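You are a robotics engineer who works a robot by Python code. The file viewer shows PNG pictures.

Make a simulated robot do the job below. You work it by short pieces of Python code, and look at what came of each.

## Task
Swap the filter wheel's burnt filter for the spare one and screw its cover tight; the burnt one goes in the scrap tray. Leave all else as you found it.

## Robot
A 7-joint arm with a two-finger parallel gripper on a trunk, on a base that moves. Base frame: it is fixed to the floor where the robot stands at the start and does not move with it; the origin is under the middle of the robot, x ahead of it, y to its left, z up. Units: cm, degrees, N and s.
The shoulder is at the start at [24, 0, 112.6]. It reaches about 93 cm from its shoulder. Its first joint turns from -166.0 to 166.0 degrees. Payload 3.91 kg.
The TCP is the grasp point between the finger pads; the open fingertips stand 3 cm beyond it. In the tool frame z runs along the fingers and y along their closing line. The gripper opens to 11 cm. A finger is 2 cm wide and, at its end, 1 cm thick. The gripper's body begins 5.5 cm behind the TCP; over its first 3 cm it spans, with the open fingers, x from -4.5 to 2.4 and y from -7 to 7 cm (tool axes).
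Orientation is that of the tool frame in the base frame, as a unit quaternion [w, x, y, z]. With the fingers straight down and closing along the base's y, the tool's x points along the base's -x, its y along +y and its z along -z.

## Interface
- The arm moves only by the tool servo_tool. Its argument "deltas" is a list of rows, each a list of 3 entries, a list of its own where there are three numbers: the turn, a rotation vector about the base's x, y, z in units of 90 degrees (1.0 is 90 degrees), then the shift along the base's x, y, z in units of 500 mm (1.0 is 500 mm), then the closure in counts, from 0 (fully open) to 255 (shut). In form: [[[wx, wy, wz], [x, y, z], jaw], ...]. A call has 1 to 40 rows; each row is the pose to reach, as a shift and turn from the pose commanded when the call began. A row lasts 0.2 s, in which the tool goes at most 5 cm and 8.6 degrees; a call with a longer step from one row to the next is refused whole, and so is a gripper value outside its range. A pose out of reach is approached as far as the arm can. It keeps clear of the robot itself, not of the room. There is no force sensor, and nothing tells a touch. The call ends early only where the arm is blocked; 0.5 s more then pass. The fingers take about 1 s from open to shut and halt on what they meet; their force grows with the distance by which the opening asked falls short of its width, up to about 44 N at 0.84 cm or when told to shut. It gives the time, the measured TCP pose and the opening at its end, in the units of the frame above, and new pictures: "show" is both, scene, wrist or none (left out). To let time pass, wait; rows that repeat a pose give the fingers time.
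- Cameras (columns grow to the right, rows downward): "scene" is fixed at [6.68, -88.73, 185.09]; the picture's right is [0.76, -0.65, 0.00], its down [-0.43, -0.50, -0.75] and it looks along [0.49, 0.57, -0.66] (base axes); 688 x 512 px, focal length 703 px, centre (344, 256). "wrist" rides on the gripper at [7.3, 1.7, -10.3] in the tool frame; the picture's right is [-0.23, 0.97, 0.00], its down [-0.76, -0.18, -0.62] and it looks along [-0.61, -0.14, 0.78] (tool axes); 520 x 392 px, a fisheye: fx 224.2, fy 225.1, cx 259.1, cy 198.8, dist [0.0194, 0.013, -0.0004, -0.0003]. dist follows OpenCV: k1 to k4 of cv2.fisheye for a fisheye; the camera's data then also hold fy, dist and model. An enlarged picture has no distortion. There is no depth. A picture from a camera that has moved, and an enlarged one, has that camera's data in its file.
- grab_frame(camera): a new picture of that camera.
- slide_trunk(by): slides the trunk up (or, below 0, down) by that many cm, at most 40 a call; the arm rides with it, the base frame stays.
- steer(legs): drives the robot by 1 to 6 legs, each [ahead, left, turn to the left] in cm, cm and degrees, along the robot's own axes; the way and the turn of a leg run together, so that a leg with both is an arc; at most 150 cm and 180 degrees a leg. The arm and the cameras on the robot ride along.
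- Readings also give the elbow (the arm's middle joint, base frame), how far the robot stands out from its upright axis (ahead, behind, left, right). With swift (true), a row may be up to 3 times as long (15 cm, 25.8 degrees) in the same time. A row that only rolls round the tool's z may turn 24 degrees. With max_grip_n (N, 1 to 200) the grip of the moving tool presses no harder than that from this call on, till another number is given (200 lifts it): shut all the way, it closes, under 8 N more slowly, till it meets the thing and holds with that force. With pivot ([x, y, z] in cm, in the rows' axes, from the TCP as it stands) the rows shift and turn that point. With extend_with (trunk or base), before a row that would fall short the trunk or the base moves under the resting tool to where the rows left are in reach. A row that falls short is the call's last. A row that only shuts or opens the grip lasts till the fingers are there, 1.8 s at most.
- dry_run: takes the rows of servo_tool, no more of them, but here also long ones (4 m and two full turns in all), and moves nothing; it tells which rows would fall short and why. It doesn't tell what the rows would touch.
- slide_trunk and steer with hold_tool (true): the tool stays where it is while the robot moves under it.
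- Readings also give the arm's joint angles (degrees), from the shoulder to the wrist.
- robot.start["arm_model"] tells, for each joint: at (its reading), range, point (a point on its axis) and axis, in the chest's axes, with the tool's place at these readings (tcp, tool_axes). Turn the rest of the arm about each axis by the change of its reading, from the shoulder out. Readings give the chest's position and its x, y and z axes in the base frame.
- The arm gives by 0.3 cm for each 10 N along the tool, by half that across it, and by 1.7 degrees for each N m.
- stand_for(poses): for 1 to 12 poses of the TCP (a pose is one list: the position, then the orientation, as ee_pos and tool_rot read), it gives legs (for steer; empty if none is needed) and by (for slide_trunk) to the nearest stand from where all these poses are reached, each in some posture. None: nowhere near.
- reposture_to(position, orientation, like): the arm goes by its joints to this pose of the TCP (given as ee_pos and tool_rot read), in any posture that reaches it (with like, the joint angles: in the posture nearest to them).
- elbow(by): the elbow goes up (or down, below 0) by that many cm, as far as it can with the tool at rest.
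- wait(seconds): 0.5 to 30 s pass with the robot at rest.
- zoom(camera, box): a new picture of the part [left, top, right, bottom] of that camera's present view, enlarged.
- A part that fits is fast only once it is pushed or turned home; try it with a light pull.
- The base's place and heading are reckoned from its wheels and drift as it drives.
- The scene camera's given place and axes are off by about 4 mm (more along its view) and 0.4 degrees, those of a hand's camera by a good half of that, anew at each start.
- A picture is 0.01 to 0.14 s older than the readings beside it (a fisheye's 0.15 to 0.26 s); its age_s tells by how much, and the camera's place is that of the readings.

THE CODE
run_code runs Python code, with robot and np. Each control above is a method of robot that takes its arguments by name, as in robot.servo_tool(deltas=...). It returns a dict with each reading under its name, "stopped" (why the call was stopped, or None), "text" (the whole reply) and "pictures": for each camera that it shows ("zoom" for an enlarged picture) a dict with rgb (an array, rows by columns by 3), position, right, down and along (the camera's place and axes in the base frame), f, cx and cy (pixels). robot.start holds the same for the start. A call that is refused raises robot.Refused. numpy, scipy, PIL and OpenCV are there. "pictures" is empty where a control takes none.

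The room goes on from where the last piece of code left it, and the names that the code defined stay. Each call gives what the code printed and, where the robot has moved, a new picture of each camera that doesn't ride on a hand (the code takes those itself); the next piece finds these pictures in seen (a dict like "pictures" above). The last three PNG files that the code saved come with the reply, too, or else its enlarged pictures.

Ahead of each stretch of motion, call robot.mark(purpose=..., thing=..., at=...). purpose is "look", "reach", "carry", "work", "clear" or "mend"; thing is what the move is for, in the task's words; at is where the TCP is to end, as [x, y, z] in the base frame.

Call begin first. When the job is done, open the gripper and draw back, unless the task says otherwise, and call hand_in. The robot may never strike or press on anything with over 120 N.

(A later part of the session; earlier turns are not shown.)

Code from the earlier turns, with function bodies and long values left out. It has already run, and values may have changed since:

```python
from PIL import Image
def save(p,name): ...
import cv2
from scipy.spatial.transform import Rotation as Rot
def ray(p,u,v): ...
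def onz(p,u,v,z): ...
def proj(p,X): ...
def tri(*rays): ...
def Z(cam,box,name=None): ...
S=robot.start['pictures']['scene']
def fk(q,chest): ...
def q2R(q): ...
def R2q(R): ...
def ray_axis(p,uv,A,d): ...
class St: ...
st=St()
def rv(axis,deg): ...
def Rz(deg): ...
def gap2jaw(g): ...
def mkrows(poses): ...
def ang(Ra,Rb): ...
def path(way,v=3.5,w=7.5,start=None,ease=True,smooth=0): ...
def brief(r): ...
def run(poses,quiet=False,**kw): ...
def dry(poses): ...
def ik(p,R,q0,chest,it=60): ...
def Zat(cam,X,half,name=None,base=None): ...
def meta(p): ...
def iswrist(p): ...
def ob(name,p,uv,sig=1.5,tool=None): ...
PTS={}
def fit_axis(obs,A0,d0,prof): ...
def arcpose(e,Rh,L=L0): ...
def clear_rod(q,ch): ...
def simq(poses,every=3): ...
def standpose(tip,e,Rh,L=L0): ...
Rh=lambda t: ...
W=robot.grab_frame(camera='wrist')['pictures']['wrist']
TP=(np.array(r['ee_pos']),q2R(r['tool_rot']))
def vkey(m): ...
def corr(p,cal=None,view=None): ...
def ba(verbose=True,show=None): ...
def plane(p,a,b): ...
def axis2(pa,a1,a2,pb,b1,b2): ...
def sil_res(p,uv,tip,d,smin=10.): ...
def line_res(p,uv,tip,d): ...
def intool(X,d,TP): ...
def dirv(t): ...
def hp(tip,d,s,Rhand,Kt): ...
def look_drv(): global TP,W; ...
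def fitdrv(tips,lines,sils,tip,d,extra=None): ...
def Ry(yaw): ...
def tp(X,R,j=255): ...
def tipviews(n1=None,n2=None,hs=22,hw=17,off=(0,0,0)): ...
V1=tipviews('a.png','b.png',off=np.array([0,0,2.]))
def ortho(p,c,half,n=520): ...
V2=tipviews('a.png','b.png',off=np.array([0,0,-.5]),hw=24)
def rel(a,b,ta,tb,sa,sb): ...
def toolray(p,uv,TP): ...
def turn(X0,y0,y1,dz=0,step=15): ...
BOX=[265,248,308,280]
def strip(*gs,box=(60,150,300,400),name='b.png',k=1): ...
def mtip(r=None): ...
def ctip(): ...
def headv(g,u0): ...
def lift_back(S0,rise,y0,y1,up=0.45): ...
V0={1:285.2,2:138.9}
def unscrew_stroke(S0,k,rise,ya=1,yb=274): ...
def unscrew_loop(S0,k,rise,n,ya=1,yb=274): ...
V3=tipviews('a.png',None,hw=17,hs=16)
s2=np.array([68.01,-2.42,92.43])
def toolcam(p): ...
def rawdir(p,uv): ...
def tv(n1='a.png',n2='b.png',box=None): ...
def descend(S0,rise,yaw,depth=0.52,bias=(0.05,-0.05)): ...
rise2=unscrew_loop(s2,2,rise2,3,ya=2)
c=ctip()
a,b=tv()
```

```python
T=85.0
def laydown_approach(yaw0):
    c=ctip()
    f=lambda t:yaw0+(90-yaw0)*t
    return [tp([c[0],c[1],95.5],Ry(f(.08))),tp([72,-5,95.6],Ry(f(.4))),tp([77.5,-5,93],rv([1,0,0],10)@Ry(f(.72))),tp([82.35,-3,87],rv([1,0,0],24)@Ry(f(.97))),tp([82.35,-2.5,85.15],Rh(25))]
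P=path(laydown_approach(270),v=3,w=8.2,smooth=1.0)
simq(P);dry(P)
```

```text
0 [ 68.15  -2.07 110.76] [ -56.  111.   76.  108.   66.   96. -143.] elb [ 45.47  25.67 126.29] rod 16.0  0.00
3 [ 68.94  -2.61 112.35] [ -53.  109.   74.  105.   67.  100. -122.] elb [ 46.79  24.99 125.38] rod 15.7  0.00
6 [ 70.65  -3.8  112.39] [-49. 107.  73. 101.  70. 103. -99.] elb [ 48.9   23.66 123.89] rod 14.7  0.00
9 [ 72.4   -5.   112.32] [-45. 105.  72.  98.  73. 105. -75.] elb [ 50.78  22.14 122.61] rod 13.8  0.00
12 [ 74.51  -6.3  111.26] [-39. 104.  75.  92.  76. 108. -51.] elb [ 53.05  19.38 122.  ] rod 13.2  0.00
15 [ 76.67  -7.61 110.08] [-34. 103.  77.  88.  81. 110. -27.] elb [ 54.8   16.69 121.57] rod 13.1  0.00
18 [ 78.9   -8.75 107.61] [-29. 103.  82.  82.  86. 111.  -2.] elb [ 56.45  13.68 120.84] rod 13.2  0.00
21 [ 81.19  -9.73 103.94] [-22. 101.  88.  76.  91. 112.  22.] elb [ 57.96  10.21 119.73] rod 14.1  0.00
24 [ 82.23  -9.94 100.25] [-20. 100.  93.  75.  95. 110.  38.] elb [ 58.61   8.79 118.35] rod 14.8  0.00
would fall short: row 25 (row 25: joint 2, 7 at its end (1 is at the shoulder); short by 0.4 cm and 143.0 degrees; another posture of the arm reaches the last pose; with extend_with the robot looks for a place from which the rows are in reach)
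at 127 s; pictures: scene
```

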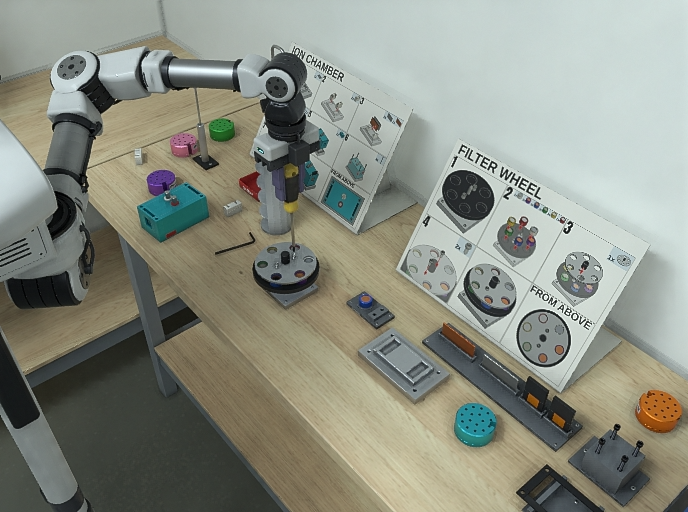

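```python
def mkrows(poses):
    rows=[];prev=np.zeros(3)
    for p,R,j in poses:
        w=Rot.from_matrix(R@st.R.T).as_rotvec();a=np.linalg.norm(w)
        if a>1e-6:
            alt=w-2*np.pi*w/a
            if np.linalg.norm(alt-prev)<np.linalg.norm(w-prev): w=alt
        prev=w
        rows.append([(w/(np.pi/2)).tolist(),((np.array(p)-st.p)/50.).tolist(),int(round(j))])
    return rows
rr_=dry(P)
if rr_['every row is in reach'] if not isinstance(rr_.get('every row is in reach'),(type(None),str)) else 'every row is in reach' in rr_['text']:
    robot.mark(purpose='carry',thing='screwdriver, back to its place',at=[82.2,-17.5,88.3])
    r=run(P)
    g=Zat('scene',[82.3,-6,92],55,'b.png',S);print(mtip(),proj(corr(g),mtip()))
```

```text
every row is in reach
t 132.2 pos [82.23, -9.98, 100.3] cmd [ 82.23  -9.94 100.25] angerr 0.18 gap 3.12 q [-19.1, 105.0, 100.0, 74.5, 87.8, 104.7, 38.0] elbow [58.18, 8.16, 121.15] stopped None
[82.3  -2.54 85.2 ] [258.17 342.48]
at 132 s; pictures: scene, b.png
```

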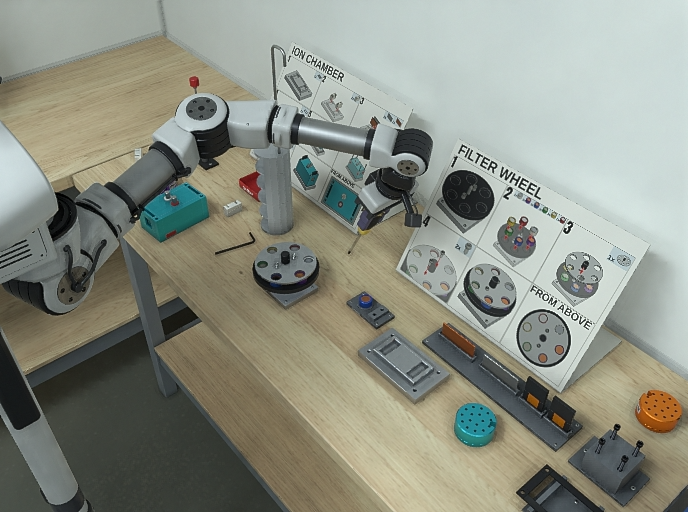

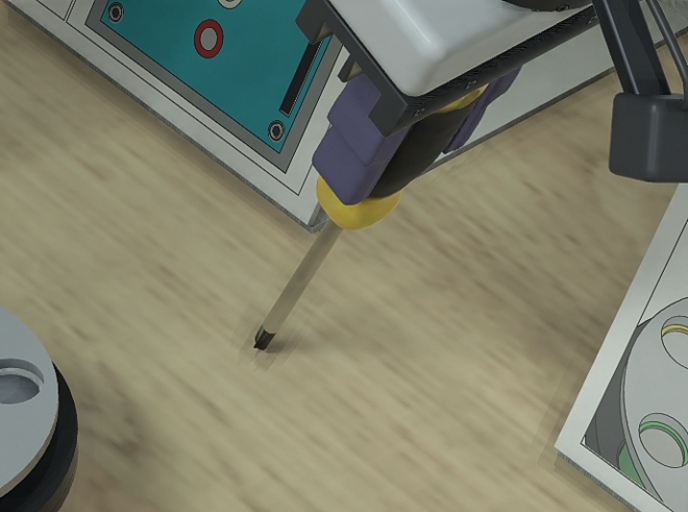

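```python
def lay_rows(Kt,sK,ytip0=-2.5,yend=-0.4,x=82.3):
    way=[]
    zK_end=88.32+(Rh(20)@Kt)[2]
    e_end=np.degrees(np.arcsin((zK_end-85.2)/sK))
    for e,yt,t in [(57,ytip0-.15,25),(48,ytip0-.25,24),(38,ytip0-.25,23),(28,ytip0+.3*(yend-ytip0),22),(18,ytip0+.7*(yend-ytip0),21),(e_end,yend,20)]:
        way.append(hp(np.array([x,yt,85.05 if e>30 else 85.2]),dirv(90-e),sK,Rh(t),Kt))
    return way
way=lay_rows(np.array([-0.28,0,0.7]),16.15)
P=[(st.p,st.R,255)]*3+path(way,v=1.4)
print(way[-1][0])
r=run(P,max_grip_n=3)
look_drv();save(W,'a.png')
g=Zat('scene',[82.3,-10,88],55,'b.png',S)
```

```text
[ 82.3  -16.85  88.32]
t 135.8 pos [82.25, -16.79, 88.2] cmd [ 82.3  -16.85  88.32] angerr 0.43 gap 3.19 q [-11.5, 94.3, 104.1, 69.4, 91.5, 95.2, 32.7] elbow [60.0, 3.88, 114.18] stopped None
at 136 s; pictures: scene, a.png, b.png
```

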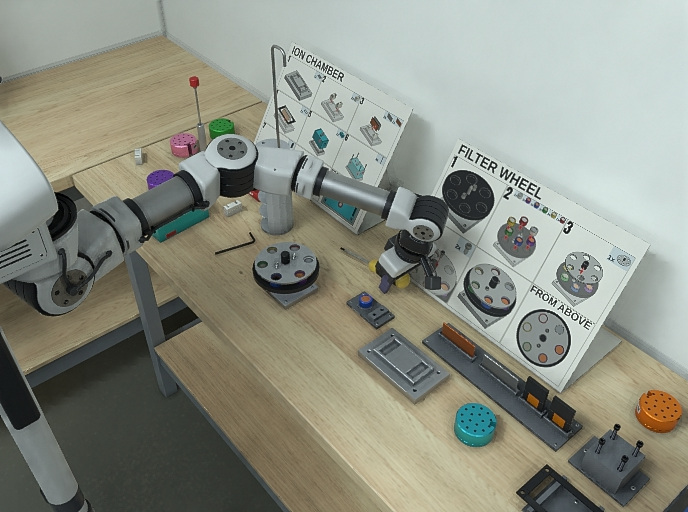

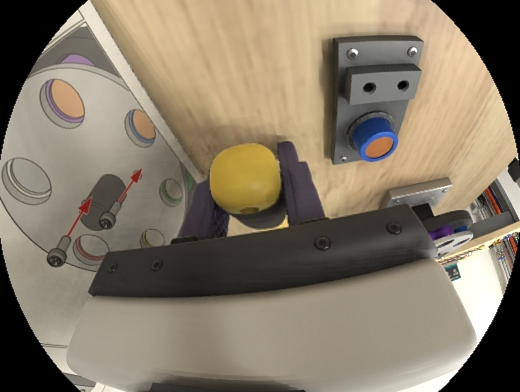

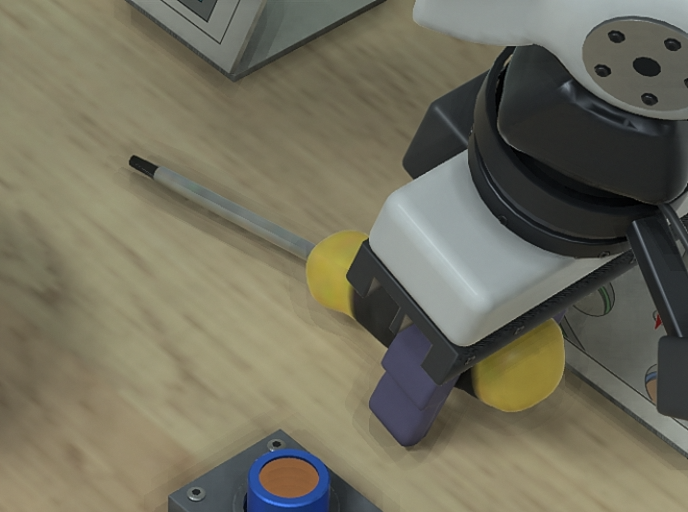

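```python
robot.mark(purpose='clear',thing='screwdriver',at=(st.p-6*st.R[:,2]).tolist())
r=run([(st.p,st.R,gap2jaw(4.3))]+path([(st.p-6*st.R[:,2],st.R,gap2jaw(4.6))],start=(st.p,st.R,gap2jaw(4.3)),v=2.5))
g=Zat('scene',[82.3,-10,86],45,'c.png',S)
look_drv();wD=Zat('wrist',[82.2,-14,86.5],70,None,W)
G1=np.array([63.65,-2.36,95.15])
robot.mark(purpose='reach',thing='near cover screw',at=G1.tolist())
way=[(np.array([76,-13,99.5]),rv([1,0,0],10)@Ry(58),gap2jaw(3.6)),(np.array([66,-4,100]),Ry(8),gap2jaw(2.6)),(G1+[0,0,2.6],Ry(0),gap2jaw(2.4))]
r=run(path(way,v=3.5,w=8.2,smooth=1))
look_drv()
FBOX=[222,105,292,175]
a=Z('wrist',FBOX,'a.png');b=Z('scene',BOX,'b.png')
```

```text
t 137.9 pos [82.26, -18.97, 93.92] cmd [ 82.3  -18.9   93.96] angerr 0.24 gap 4.6 q [-9.1, 98.4, 101.4, 67.5, 88.5, 99.6, 33.3] elbow [59.69, 2.48, 117.03] stopped None
t 141.1 pos [63.64, -2.31, 97.77] cmd [63.65 -2.36 97.75] angerr 0.11 gap 2.53 q [-59.0, 94.9, 83.0, 123.9, 82.1, 93.0, 114.6] elbow [45.43, 29.13, 115.92] stopped None
at 141 s; pictures: scene, c.png, a.png, b.png
```

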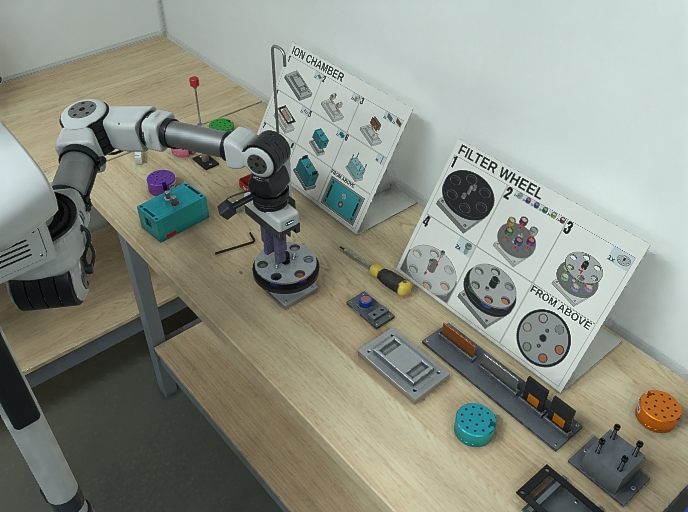

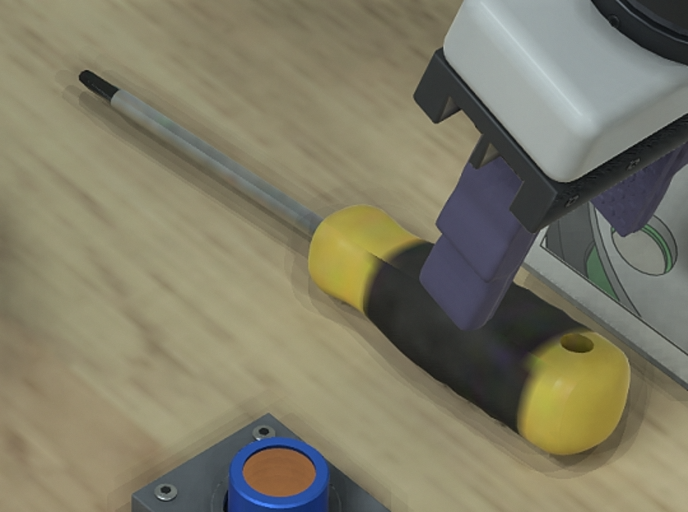

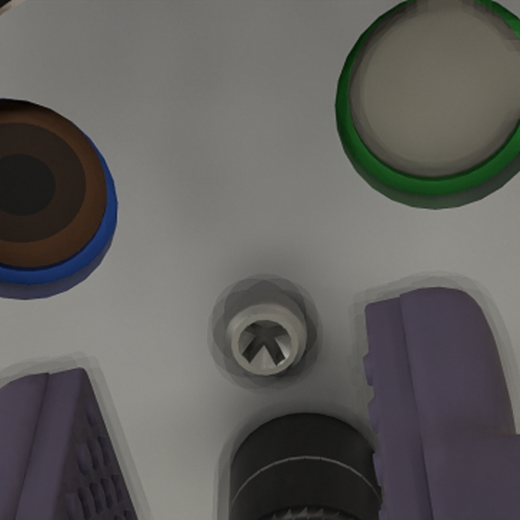

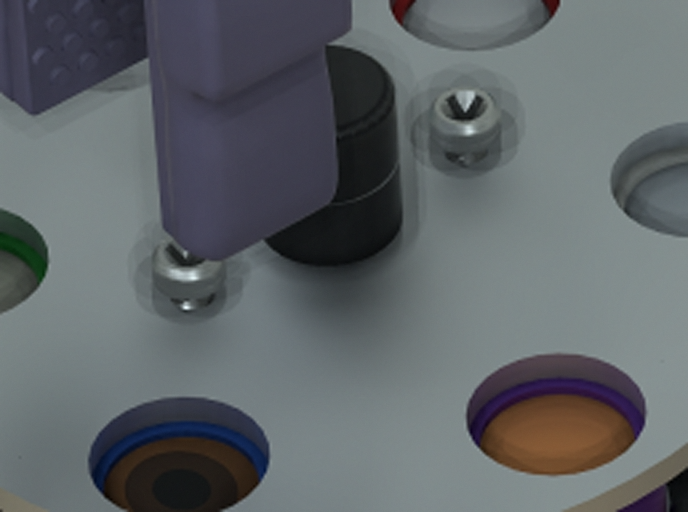

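```python
X,e=tri(ray(corr(a),366,305),ray(corr(b),35,114));print(X,e,TP[1].T@(X-TP[0]))
X,e=tri(ray(corr(a),266,347),ray(corr(b),188,250));print('screw',X,e)
for uv in [(366,305),(83,369)]:
    o,d=toolray(a,uv,TP);print([o+d*(z-o[2])/d[2] for z in (2.8,3.0,3.2)])
print(onz(corr(a),266,347,92.75))
```

```text
[62.65 -1.03 94.7 ] [0.05761424196102274, 0.05761424196102942] [1.   1.27 3.07]
screw [63.87 -2.29 92.61] [0.03838123483784167, 0.038381234837840755]
[array([1.06, 1.28, 2.8 ]), array([0.97, 1.27, 3.  ]), array([0.87, 1.26, 3.2 ])]
[array([ 1.04, -1.41,  2.8 ]), array([ 0.94, -1.46,  3.  ]), array([ 0.85, -1.51,  3.2 ])]
[63.84 -2.28 92.75]
at 141 s; pictures: none, as the robot has not moved
```

```python
G1=np.array([63.72,-2.28,95.22])
r=run(path([(G1,Ry(0),gap2jaw(2.0))],v=1.0))
e=np.array(r['ee_pos'])-st.p
G1c=G1-0.7*e*(np.abs(e)>0.08)
r=run([(G1c,Ry(0),st.jaw),(G1c,Ry(0),255)],max_grip_n=10)
look_drv();a=Z('wrist',FBOX,'a.png');b=Z('scene',BOX,'b.png')
```

```text
t 142.5 pos [63.91, -2.26, 95.28] cmd [63.72 -2.28 95.22] angerr 0.11 gap 2.08 q [-58.9, 93.3, 86.2, 124.0, 85.1, 91.3, 114.8] elbow [45.7, 28.83, 114.67] stopped None
t 144.0 pos [63.64, -2.32, 95.19] cmd [63.59 -2.28 95.22] angerr 0.00 gap 0.78 q [-59.0, 93.3, 86.2, 124.3, 85.1, 91.3, 114.6] elbow [45.59, 28.96, 114.95] stopped None
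at 144 s; pictures: scene, a.png, b.png
```

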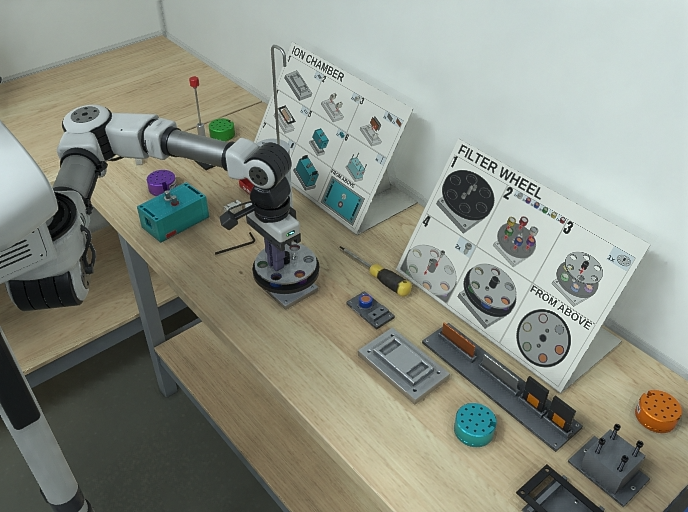

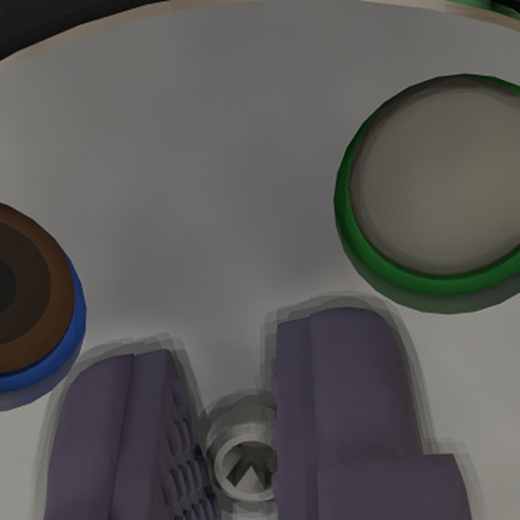

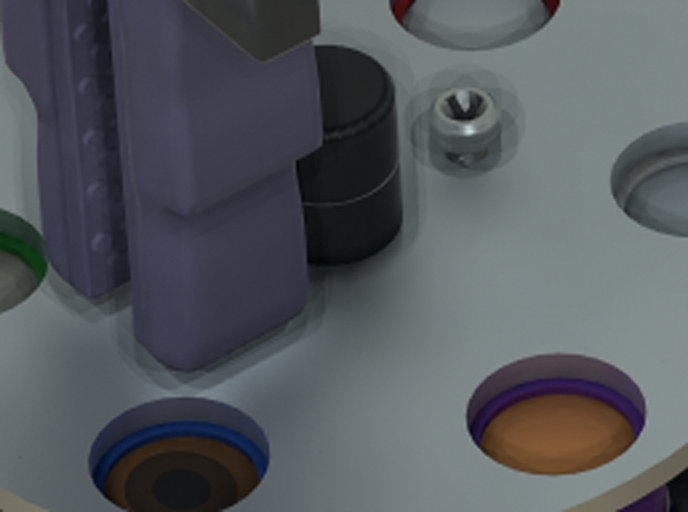

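```python
h1=np.array([73.26,-20.78,86.59]);h2=np.array([75.26,-20.79,86.59])
robot.mark(purpose='carry',thing='near cover screw, to the holder',at=(h1+[0,0,3.2]).tolist())
c=np.array([63.66,-2.3,95.22])
r=run([(c+[0,0,h],Ry(0),255) for h in (.3,.7,1.2,1.9,2.8,3.5)])
FBOX=[228,125,288,185]
look_drv();a=Z('wrist',FBOX,'a.png');b=Z('scene',[258,240,301,272],'b.png')
```

```text
t 145.6 pos [63.61, -2.38, 98.9] cmd [63.66 -2.3  98.72] angerr 0.11 gap 0.78 q [-58.9, 95.7, 81.8, 123.4, 80.6, 93.6, 114.8] elbow [45.72, 28.88, 116.4] stopped None
at 146 s; pictures: scene, a.png, b.png
```

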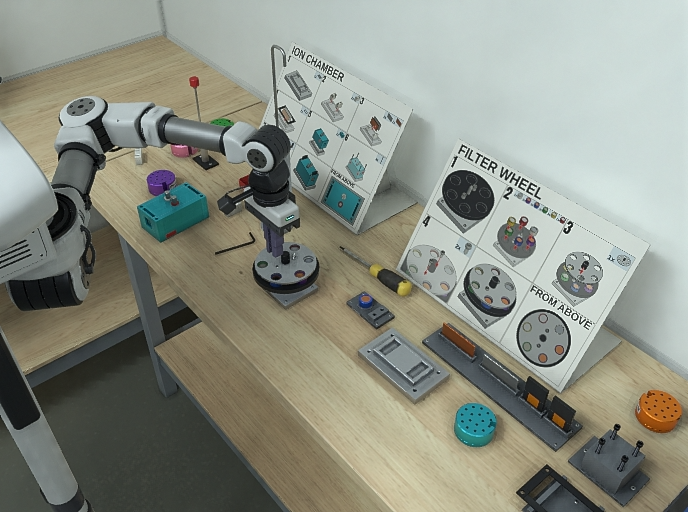

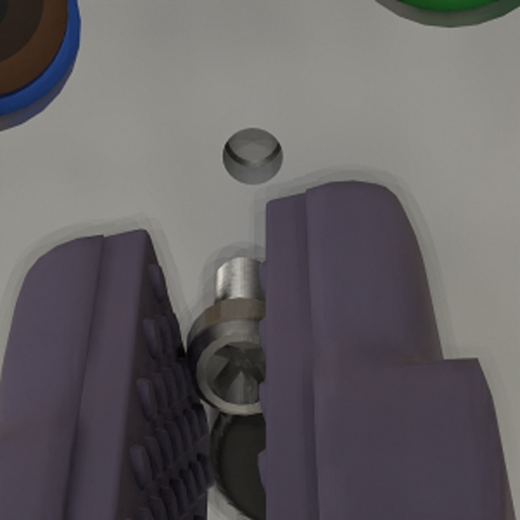

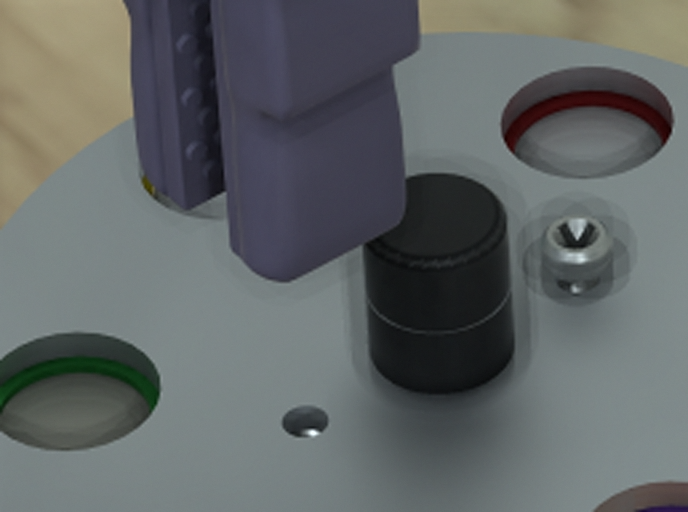

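```python
X,e=tri(ray(corr(a),253,156),ray(corr(b),305,421));print('cover hole',X,e);CH1=X
o,d=toolray(a,(241,371),TP);print('head',[o+d*(z-o[2])/d[2] for z in (2.3,2.45,2.6)])
o,d=toolray(a,(241,280),TP);print('tip',[o+d*(z-o[2])/d[2] for z in (3.5,3.7,3.9,4.1)])
print('hole dia',np.linalg.norm(onz(corr(a),223,156,92)-onz(corr(a),283,156,92)), 'shank',np.linalg.norm(onz(corr(a),216,285,95.1)-onz(corr(a),266,285,95.1)))
way=[(np.array([66,-8,99.3]),Ry(0),255),(np.array([72,-18.5,95.5]),Ry(0),255),(h1+[-.15,0,4.9],Ry(0),255)]
P=path(way,v=3,smooth=1);simq(P)
```

```text
cover hole [63.87 -2.41 92.03] [0.10006183448334983, 0.10006183448332542]
head [array([-0.06, -0.04,  2.3 ]), array([-0.15, -0.06,  2.45]), array([-0.23, -0.08,  2.6 ])]
tip [array([ 0.08, -0.02,  3.5 ]), array([-0.02, -0.05,  3.7 ]), array([-0.13, -0.07,  3.9 ]), array([-0.23, -0.1 ,  4.1 ])]
hole dia 0.584747884158602 shank 0.4178205569465924
0 [64.04 -3.23 98.81] [-57.  96.  82. 122.  81.  93. 114.] elb [ 46.27  28.15 116.55] rod 18.5  0.00
3 [ 67.3  -10.26  98.47] [-44.  97.  84. 114.  82.  93. 110.] elb [ 51.96  22.42 116.86] rod 17.0  0.00
6 [ 71.31 -17.31  95.72] [-31.  95.  88. 102.  85.  90. 109.] elb [ 56.4   15.63 115.6 ] rod 15.4  0.00
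9 [ 73.11 -20.78  91.49] [-25.  92.  92.  96.  88.  88. 109.] elb [ 58.03  12.06 113.42] rod 16.0  0.00
at 146 s; pictures: none, as the robot has not moved
```

```python
SC=np.array([-0.14,-0.07,3.85])
def sp(X,R,j=255): return (np.array(X,float)-R@SC,R,j)
way=[(np.array([66,-8,99.3]),Ry(0),255),(np.array([72,-18.5,95.0]),Ry(0),255),sp(h1+[0,0,1.5],Ry(0)),sp(h1+[0,0,.55],Ry(0))]
r=run(path(way,v=3,smooth=.7))
HB=[352,298,395,330]
look_drv();a=Z('wrist',FBOX,'a.png');b=Z('scene',HB,'b.png')
print(TP[0]+TP[1]@SC,proj(corr(a),h1),proj(corr(b),h1))
```

```text
t 148.1 pos [73.08, -20.73, 91.0] cmd [ 73.12 -20.71  90.99] angerr 0.11 gap 0.78 q [-25.1, 91.9, 92.9, 96.1, 88.4, 87.0, 109.1] elbow [58.1, 12.1, 113.65] stopped None
[ 73.21 -20.8   87.15] [247.63 275.27] [359.46 263.47]
at 148 s; pictures: scene, a.png, b.png
```

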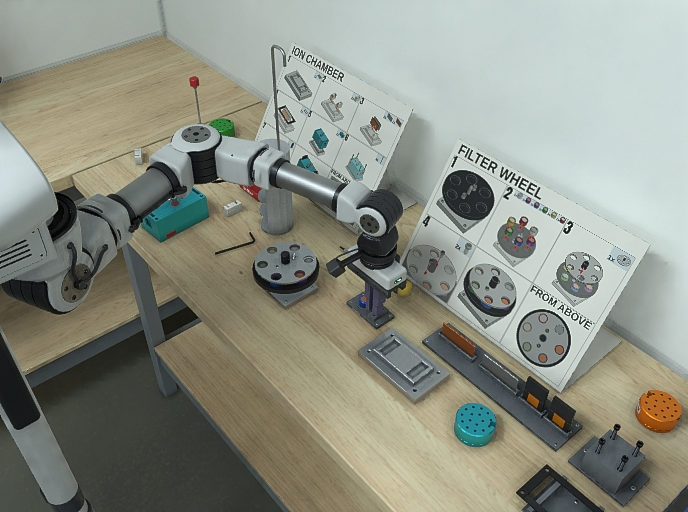

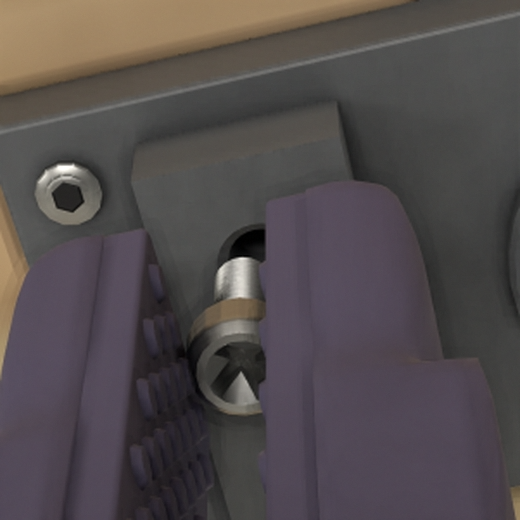

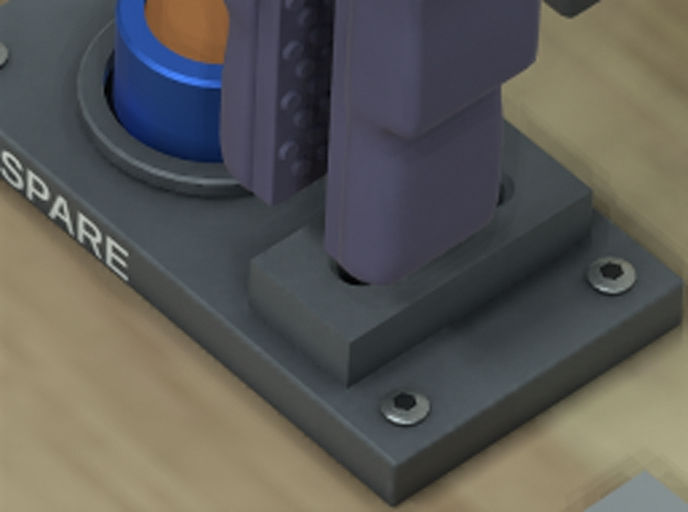

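```python
for p,TPk in [(a,TP),(V1[0],V1[2]),(V2[0],V2[2]),(V3[0],V3[2])]:
    print(np.round(TPk[1].T@(p['position']-TPk[0]),3).tolist(),np.round(TPk[1].T@p['along'],4).tolist(),np.round(TPk[1].T@p['right'],4).tolist())
```

```text
[7.49, 1.65, -10.205] [-0.6069, -0.1433, 0.7818] [-0.2287, 0.9735, 0.0008]
[7.404, 1.679, -10.223] [-0.6055, -0.1429, 0.7828] [-0.2282, 0.9736, 0.0013]
[7.426, 1.541, -10.296] [-0.6078, -0.1407, 0.7816] [-0.2261, 0.974, -0.0004]
[7.31, 1.642, -10.294] [-0.6066, -0.1419, 0.7822] [-0.227, 0.9739, 0.0005]
at 148 s; pictures: none, as the robot has not moved
```

```python
_al=np.array([-0.6065,-0.1415,0.7823]);_al/=np.linalg.norm(_al);_ri=np.cross([0,0,1.],_al)*-1;_ri/=np.linalg.norm(_ri);_dn=np.cross(_al,_ri)
print(_ri,_dn)
def tcam(p):
    q=dict(p);q['position']=np.array([7.33,1.68,-10.28]);q['right'],q['down'],q['along']=_ri,_dn,_al
    return corr(q,view={})
def tpt(p,uv,z): return onz(tcam(p),uv[0],uv[1],z)
def zt(zw): return st.last['ee_pos'][2]-zw
def overlay(p,circles,name,cam=None,k=1):
    im=p['rgb'].copy();c=cam or tcam(p)
    if k>1: im=cv2.resize(im,None,fx=k,fy=k,interpolation=cv2.INTER_CUBIC)
    for C,rad,col in circles:
        t=np.linspace(0,2*np.pi,49);X=np.array(C)+rad*np.stack([np.cos(t),np.sin(t),0*t],1)
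        for u,v in proj(c,X): cv2.circle(im,(int(round(u*k*16)),int(round(v*k*16))),12,col,-1,cv2.LINE_AA,4)
    Image.fromarray(im).save(name)
hd=tpt(a,(241,371),2.45);tipS=tpt(a,(241,282),3.85);hole=tpt(a,(260,265),zt(86.59));print(hd,tipS,hole)
b1t=tpt(a,(68,197),zt(85.91));print('from b1',b1t+TP[1].T@(PTS['h1']-PTS['b1']))
overlay(a,[(hd,.36,(255,0,0)),(tipS,.22,(0,255,0)),(hole,.38,(0,255,255))],'a.png')
```

```text
[-0.23  0.97 -0.  ] [-0.76 -0.18 -0.62]
[-0.18  0.01  2.45] [-0.14  0.    3.85] [-0.3   0.13  4.41]
from b1 [-0.28  0.12  4.41]
at 148 s; pictures: a.png
```

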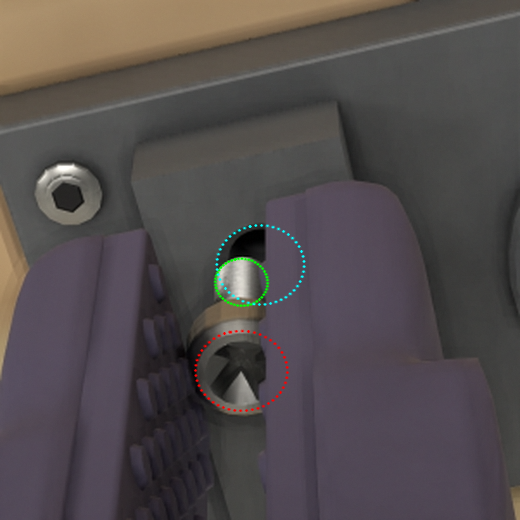

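```python
SC=np.array([-0.16,0.0,3.87])
c=st.p+np.array([.13,.12,-.5])
r=run([(c+[0,0,.25],Ry(0),255),(c,Ry(0),255)])
look_drv();a=Z('wrist',FBOX,'a.png')
def match(p,q,uv,h=36,sr=70):
    u,v=int(uv[0]),int(uv[1]);A=p['rgb'][v-h:v+h,u-h:u+h].astype(np.float32).mean(2);B=q['rgb'].astype(np.float32).mean(2)
    x0,y0=max(0,u-h-sr),max(0,v-h-sr);m=cv2.matchTemplate(B[y0:v+h+sr,x0:u+h+sr],A,cv2.TM_CCOEFF_NORMED)
    y,x=np.unravel_index(m.argmax(),m.shape);return np.array([x0+x+h+uv[0]-u,y0+y+h+uv[1]-v]),float(m.max())
```

```text
t 148.7 pos [73.09, -20.62, 90.52] cmd [ 73.25 -20.59  90.49] angerr 0.00 gap 0.78 q [-25.3, 91.5, 93.3, 96.2, 88.8, 86.6, 109.2] elbow [58.02, 12.05, 113.21] stopped None
at 149 s; pictures: scene, a.png
```

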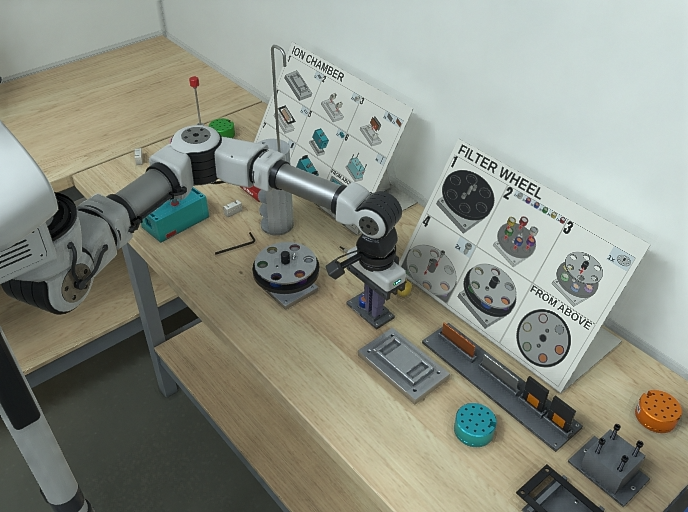

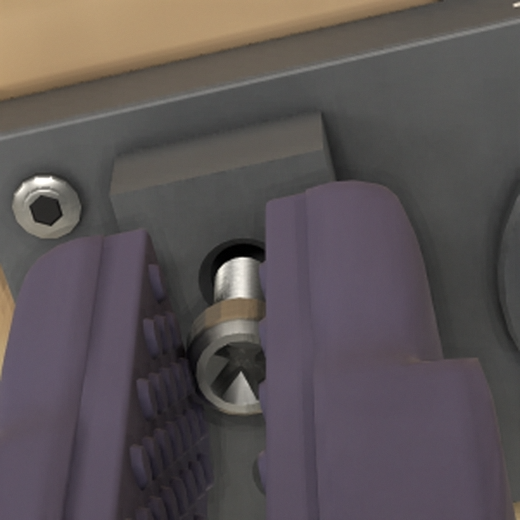

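```python
c=st.p.copy()
r=run([(c+[0,0,-h],Ry(0),255) for h in (.2,.4,.6)])
a1=Z('wrist',FBOX,'a.png')
```

```text
t 149.7 pos [73.23, -20.62, 89.9] cmd [ 73.25 -20.59  89.89] angerr 0.00 gap 0.78 q [-25.2, 91.0, 93.8, 95.9, 89.3, 86.1, 109.4] elbow [58.28, 12.11, 112.69] stopped None
at 150 s; pictures: scene, a.png
```

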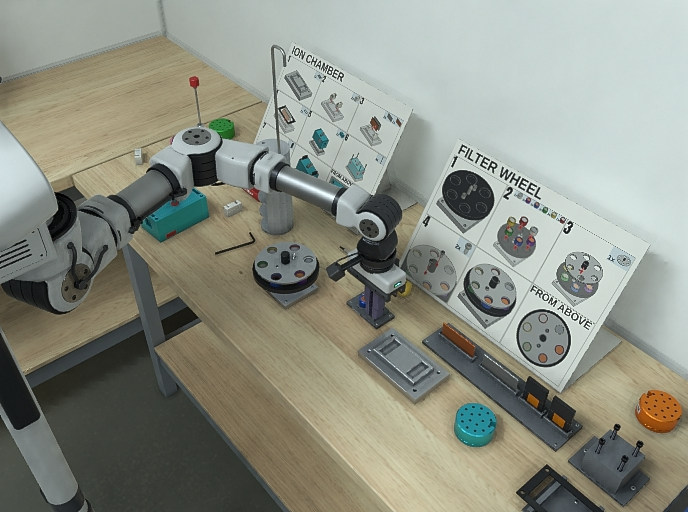

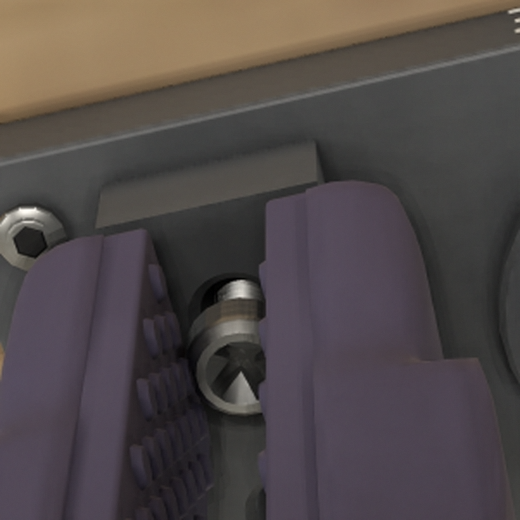

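```python
robot.mark(purpose='clear',thing='near cover screw',at=(st.p+[0,0,3]).tolist())
j2=gap2jaw(2.0)
r=run([(st.p,st.R,j2)],quiet=True)
G2=np.array([68.2,-2.36,95.22])
robot.mark(purpose='reach',thing='far cover screw',at=G2.tolist())
way=[(st.p+[0,0,3],Ry(0),j2),(np.array([71.5,-14,98.5]),Ry(0),j2),(np.array([68.5,-3.5,99.2]),Ry(0),j2),(G2+[0,0,2.4],Ry(0),j2)]
r=run(path(way,v=3.2,smooth=.7))
look_drv();a=Z('wrist',[222,105,292,175],'a.png');b=Z('scene',HB,'b.png')
print(proj(tcam(a),TP[1].T@(s2+[0,0,.32]-TP[0])))
```

```text
t 152.9 pos [68.25, -2.34, 97.47] cmd [68.2  -2.36 97.62] angerr 0.16 gap 1.99 q [-54.8, 94.9, 84.8, 115.1, 83.3, 92.5, 119.4] elbow [47.36, 27.17, 116.32] stopped None
[236.86 321.92]
at 153 s; pictures: scene, a.png, b.png
```

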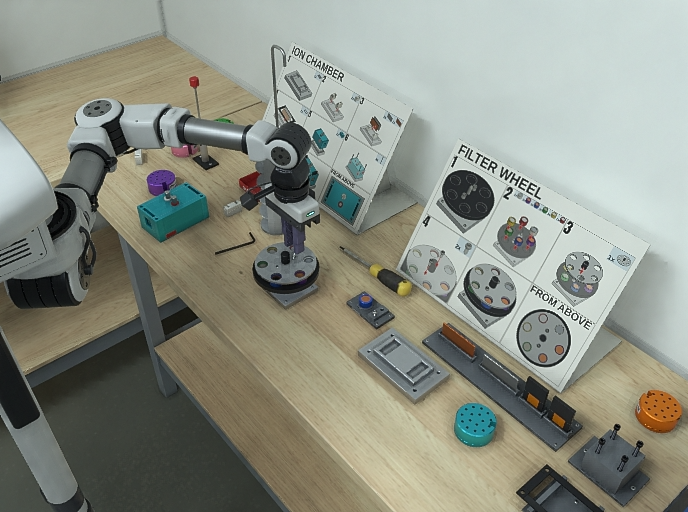

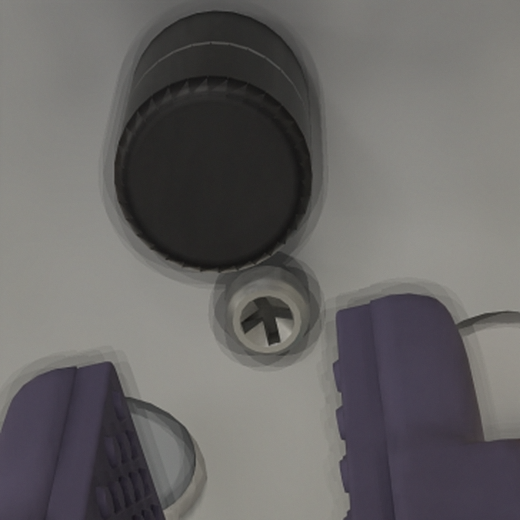

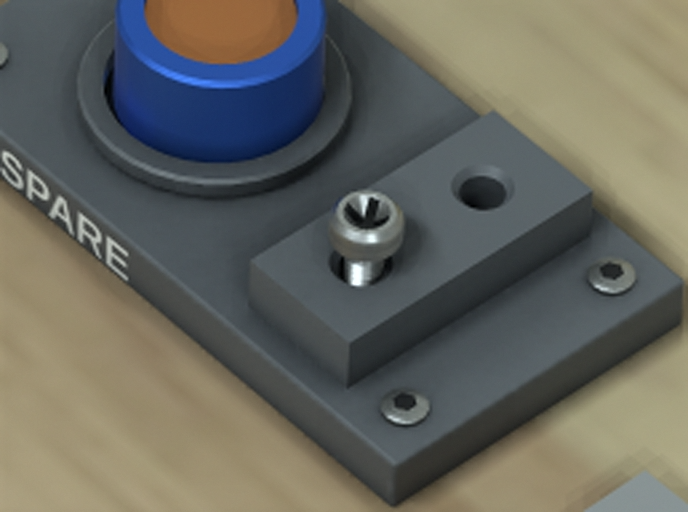

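```python
t=tpt(a,(267,323),zt(92.75));Xs=TP[0]+TP[1]@t;print(t,Xs)
print('parked head',[onz(corr(b),367,208,z) for z in (87.3,87.45,87.6)])
G2=np.array([Xs[0]+.12,(Xs[1]-2.36)/2+.04,95.22]);print(G2)
r=run(path([(G2,Ry(0),j2)],v=1.0)+[(G2,Ry(0),255)],max_grip_n=10)
look_drv();a=Z('wrist',FBOX,'a.png')
```

```text
[0.15 0.23 4.72] [68.1  -2.12 92.75]
parked head [array([ 73.48, -20.64,  87.3 ]), array([ 73.37, -20.75,  87.45]), array([ 73.27, -20.85,  87.6 ])]
[68.22 -2.2  95.22]
t 155.5 pos [68.2, -2.25, 95.19] cmd [68.22 -2.2  95.22] angerr 0.16 gap 0.84 q [-55.1, 93.5, 87.3, 115.6, 85.7, 90.9, 119.4] elbow [47.33, 27.29, 114.66] stopped None
at 156 s; pictures: scene, a.png
```

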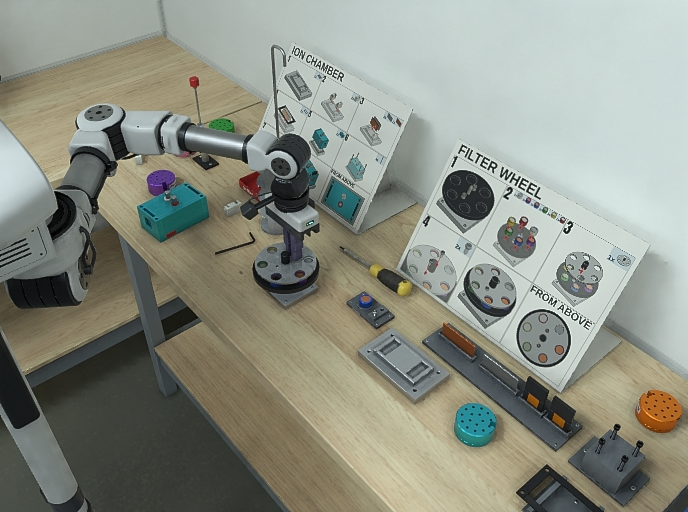

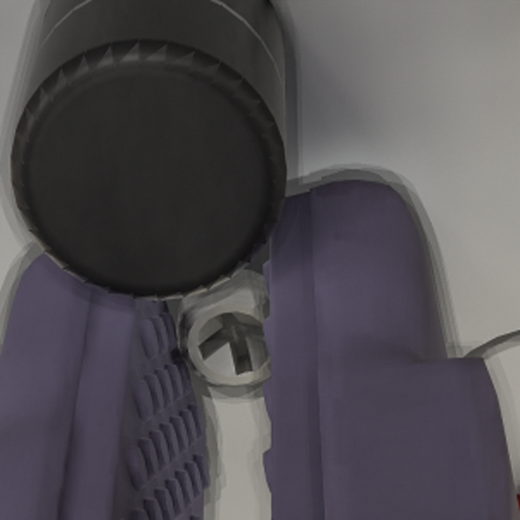

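```python
robot.mark(purpose='carry',thing='far cover screw, to the holder',at=(h2+[0,0,3.3]).tolist())
c=st.p.copy()
r=run([(c+[0,0,h],Ry(0),255) for h in (.3,.7,1.2,1.9,2.8,3.5)])
look_drv();a=Z('wrist',FBOX,'a.png');b=Z('scene',[258,240,301,272],'b.png')
```

```text
t 157.3 pos [68.09, -2.22, 98.75] cmd [68.22 -2.2  98.72] angerr 0.00 gap 0.83 q [-54.8, 96.0, 83.6, 114.7, 81.8, 93.3, 119.6] elbow [47.35, 27.09, 116.5] stopped None
at 157 s; pictures: scene, a.png, b.png
```

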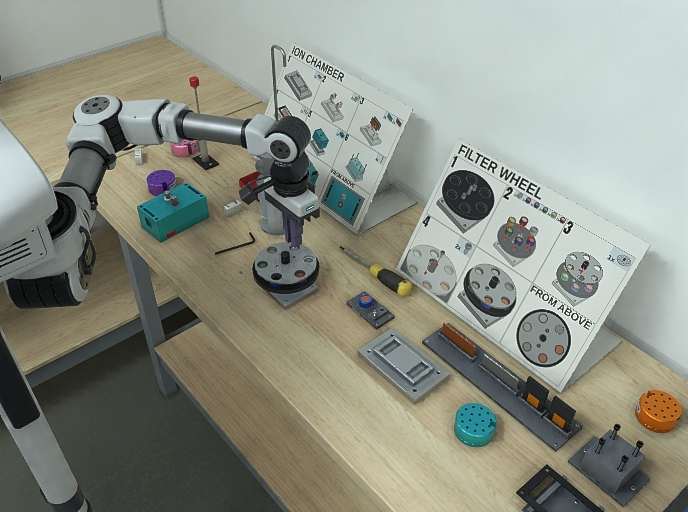

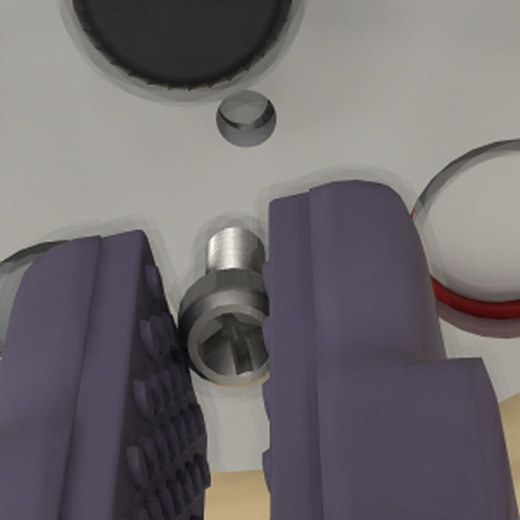

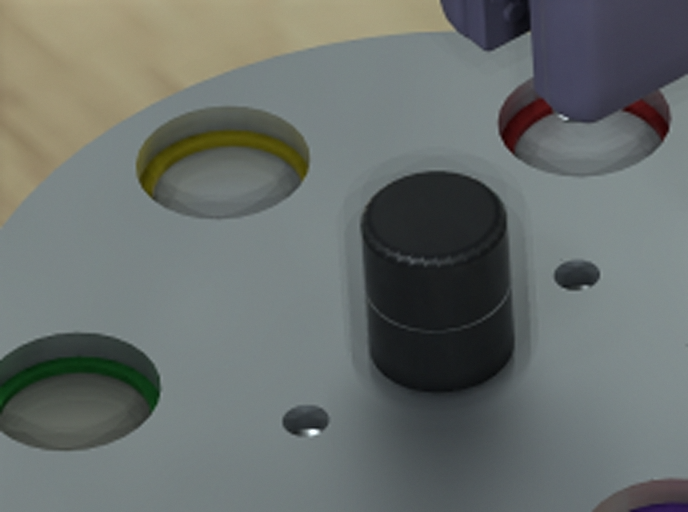

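```python
gCover=b
hd=tpt(a,(232,346),2.45);tipS=tpt(a,(236,251),3.87);print(hd,tipS)
SC=np.array([(hd[0]+tipS[0])/2,tipS[1],3.87])
way=[(np.array([70,-8,99.0]),Ry(0),255),(np.array([74.6,-18.8,95.0]),Ry(0),255),sp(h2+[.08,.1,1.7],Ry(0)),sp(h2+[.08,.1,.45],Ry(0))]
r=run(path(way,v=3,smooth=.7))
look_drv();a=Z('wrist',FBOX,'a.png')
```

```text
[ 0.06 -0.    2.45] [0.14 0.03 3.87]
t 159.7 pos [75.51, -20.7, 90.87] cmd [ 75.44 -20.72  90.91] angerr 0.11 gap 0.83 q [-23.4, 91.5, 93.2, 90.7, 88.5, 86.9, 112.8] elbow [58.3, 11.17, 113.26] stopped None
at 160 s; pictures: scene, a.png
```

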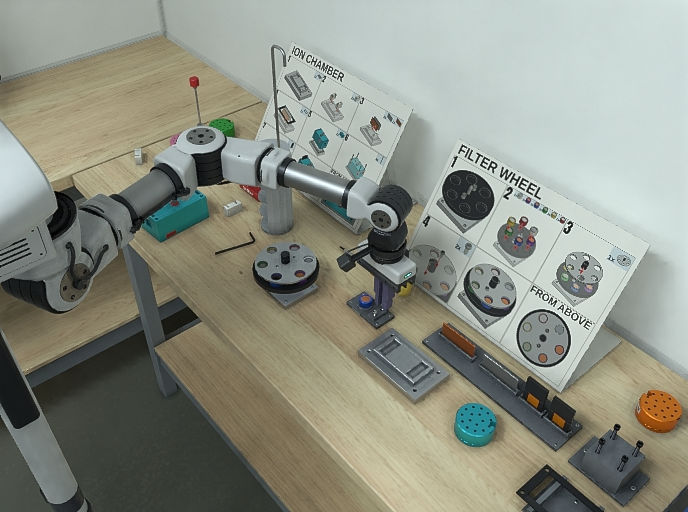

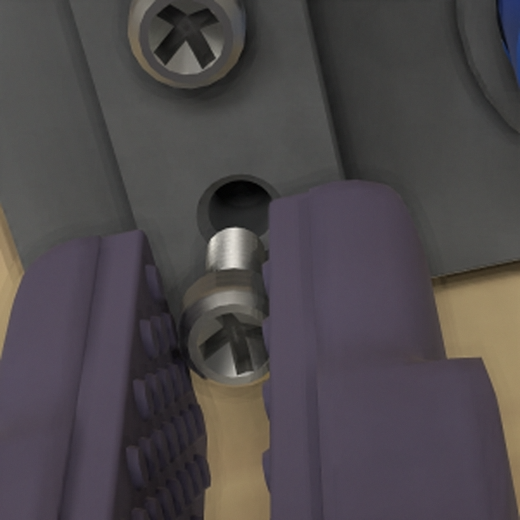

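```python
hole=tpt(a,(241,214),zt(86.59));print(hole,SC)
overlay(a,[(hole,.38,(0,255,255))],'b.png')
dl=TP[1]@(hole-SC);print(dl)
c=st.p+np.array([dl[0],dl[1],-.42])
r=run([(c+[0,0,.2],Ry(0),255),(c,Ry(0),255)])
look_drv();a=Z('wrist',FBOX,'a.png')
```

```text
[0.26 0.1  4.28] [0.1  0.03 3.87]
[-0.16  0.07 -0.41]
t 160.5 pos [75.35, -20.71, 90.55] cmd [ 75.27 -20.65  90.49] angerr 0.00 gap 0.83 q [-23.7, 91.3, 93.4, 91.3, 88.8, 86.5, 112.4] elbow [58.36, 11.16, 113.42] stopped None
at 161 s; pictures: scene, b.png, a.png
```

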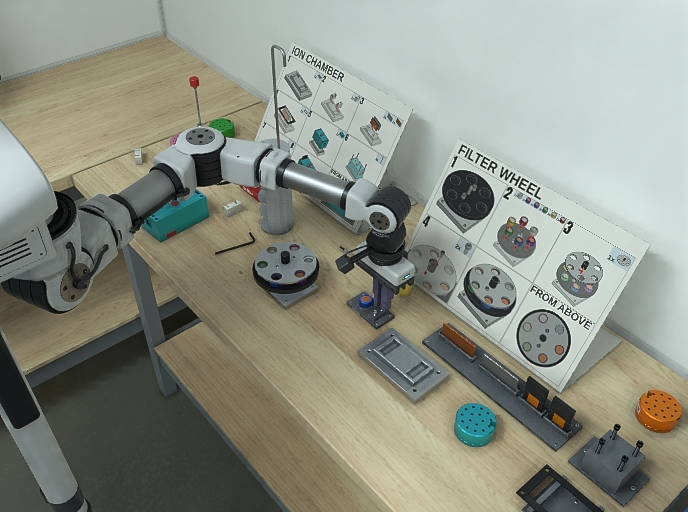

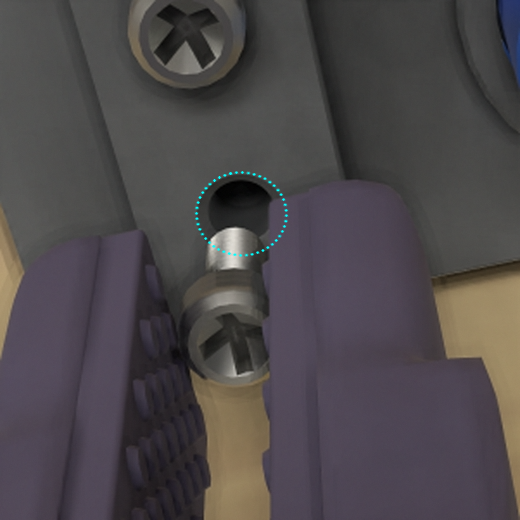

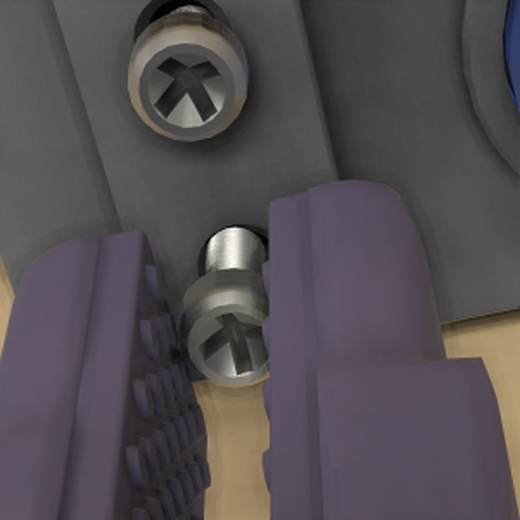

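```python
c=st.p+np.array([.12,.03,0])
r=run([(c,Ry(0),255)]+[(c+[0,0,-h],Ry(0),255) for h in (.15,.33,.5)])
a=Z('wrist',FBOX,'a.png')
```

```text
t 161.6 pos [75.41, -20.61, 90.0] cmd [ 75.39 -20.62  89.99] angerr 0.00 gap 0.83 q [-23.7, 90.9, 93.8, 91.2, 89.2, 86.1, 112.6] elbow [58.5, 11.32, 112.67] stopped None
at 162 s; pictures: scene, a.png
```

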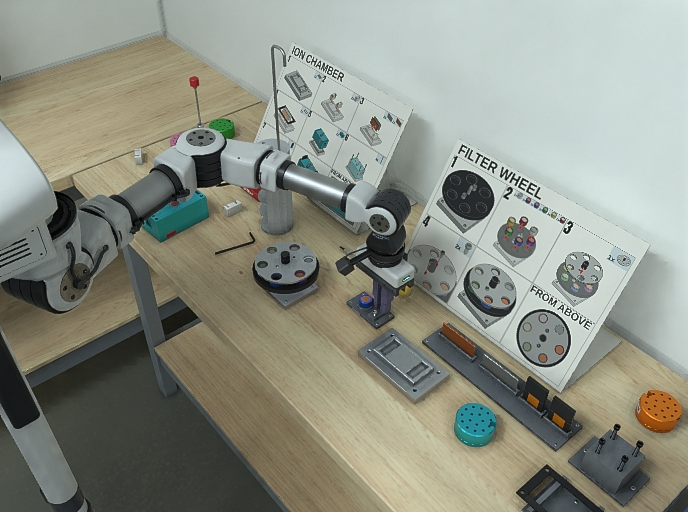

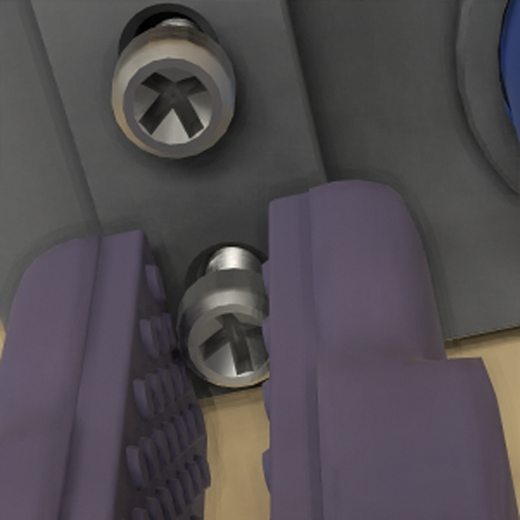

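```python
robot.mark(purpose='clear',thing='far cover screw',at=(st.p+[0,0,3]).tolist())
r=run([(st.p,st.R,j2)],quiet=True)
GK=np.array([65.97,-2.3,95.35])
robot.mark(purpose='reach',thing="filter wheel's cover, by its knob",at=GK.tolist())
j3=gap2jaw(3.4)
way=[(st.p+[0,0,3],Ry(0),j2),(np.array([71.5,-14,98.5]),Ry(0),j3),(np.array([66.4,-3.3,99.5]),Ry(0),j3),(GK+[0,0,2.4],Ry(0),j3)]
r=run(path(way,v=3.2,smooth=.7))
look_drv();a=Z('wrist',[202,95,312,205],'a.png');b=Z('scene',HB,'b.png')
```

```text
t 165.0 pos [66.09, -2.29, 97.74] cmd [65.97 -2.3  97.75] angerr 0.41 gap 3.44 q [-56.9, 94.0, 84.7, 119.6, 84.0, 92.6, 117.1] elbow [46.43, 28.15, 116.07] stopped None
at 165 s; pictures: scene, a.png, b.png
```

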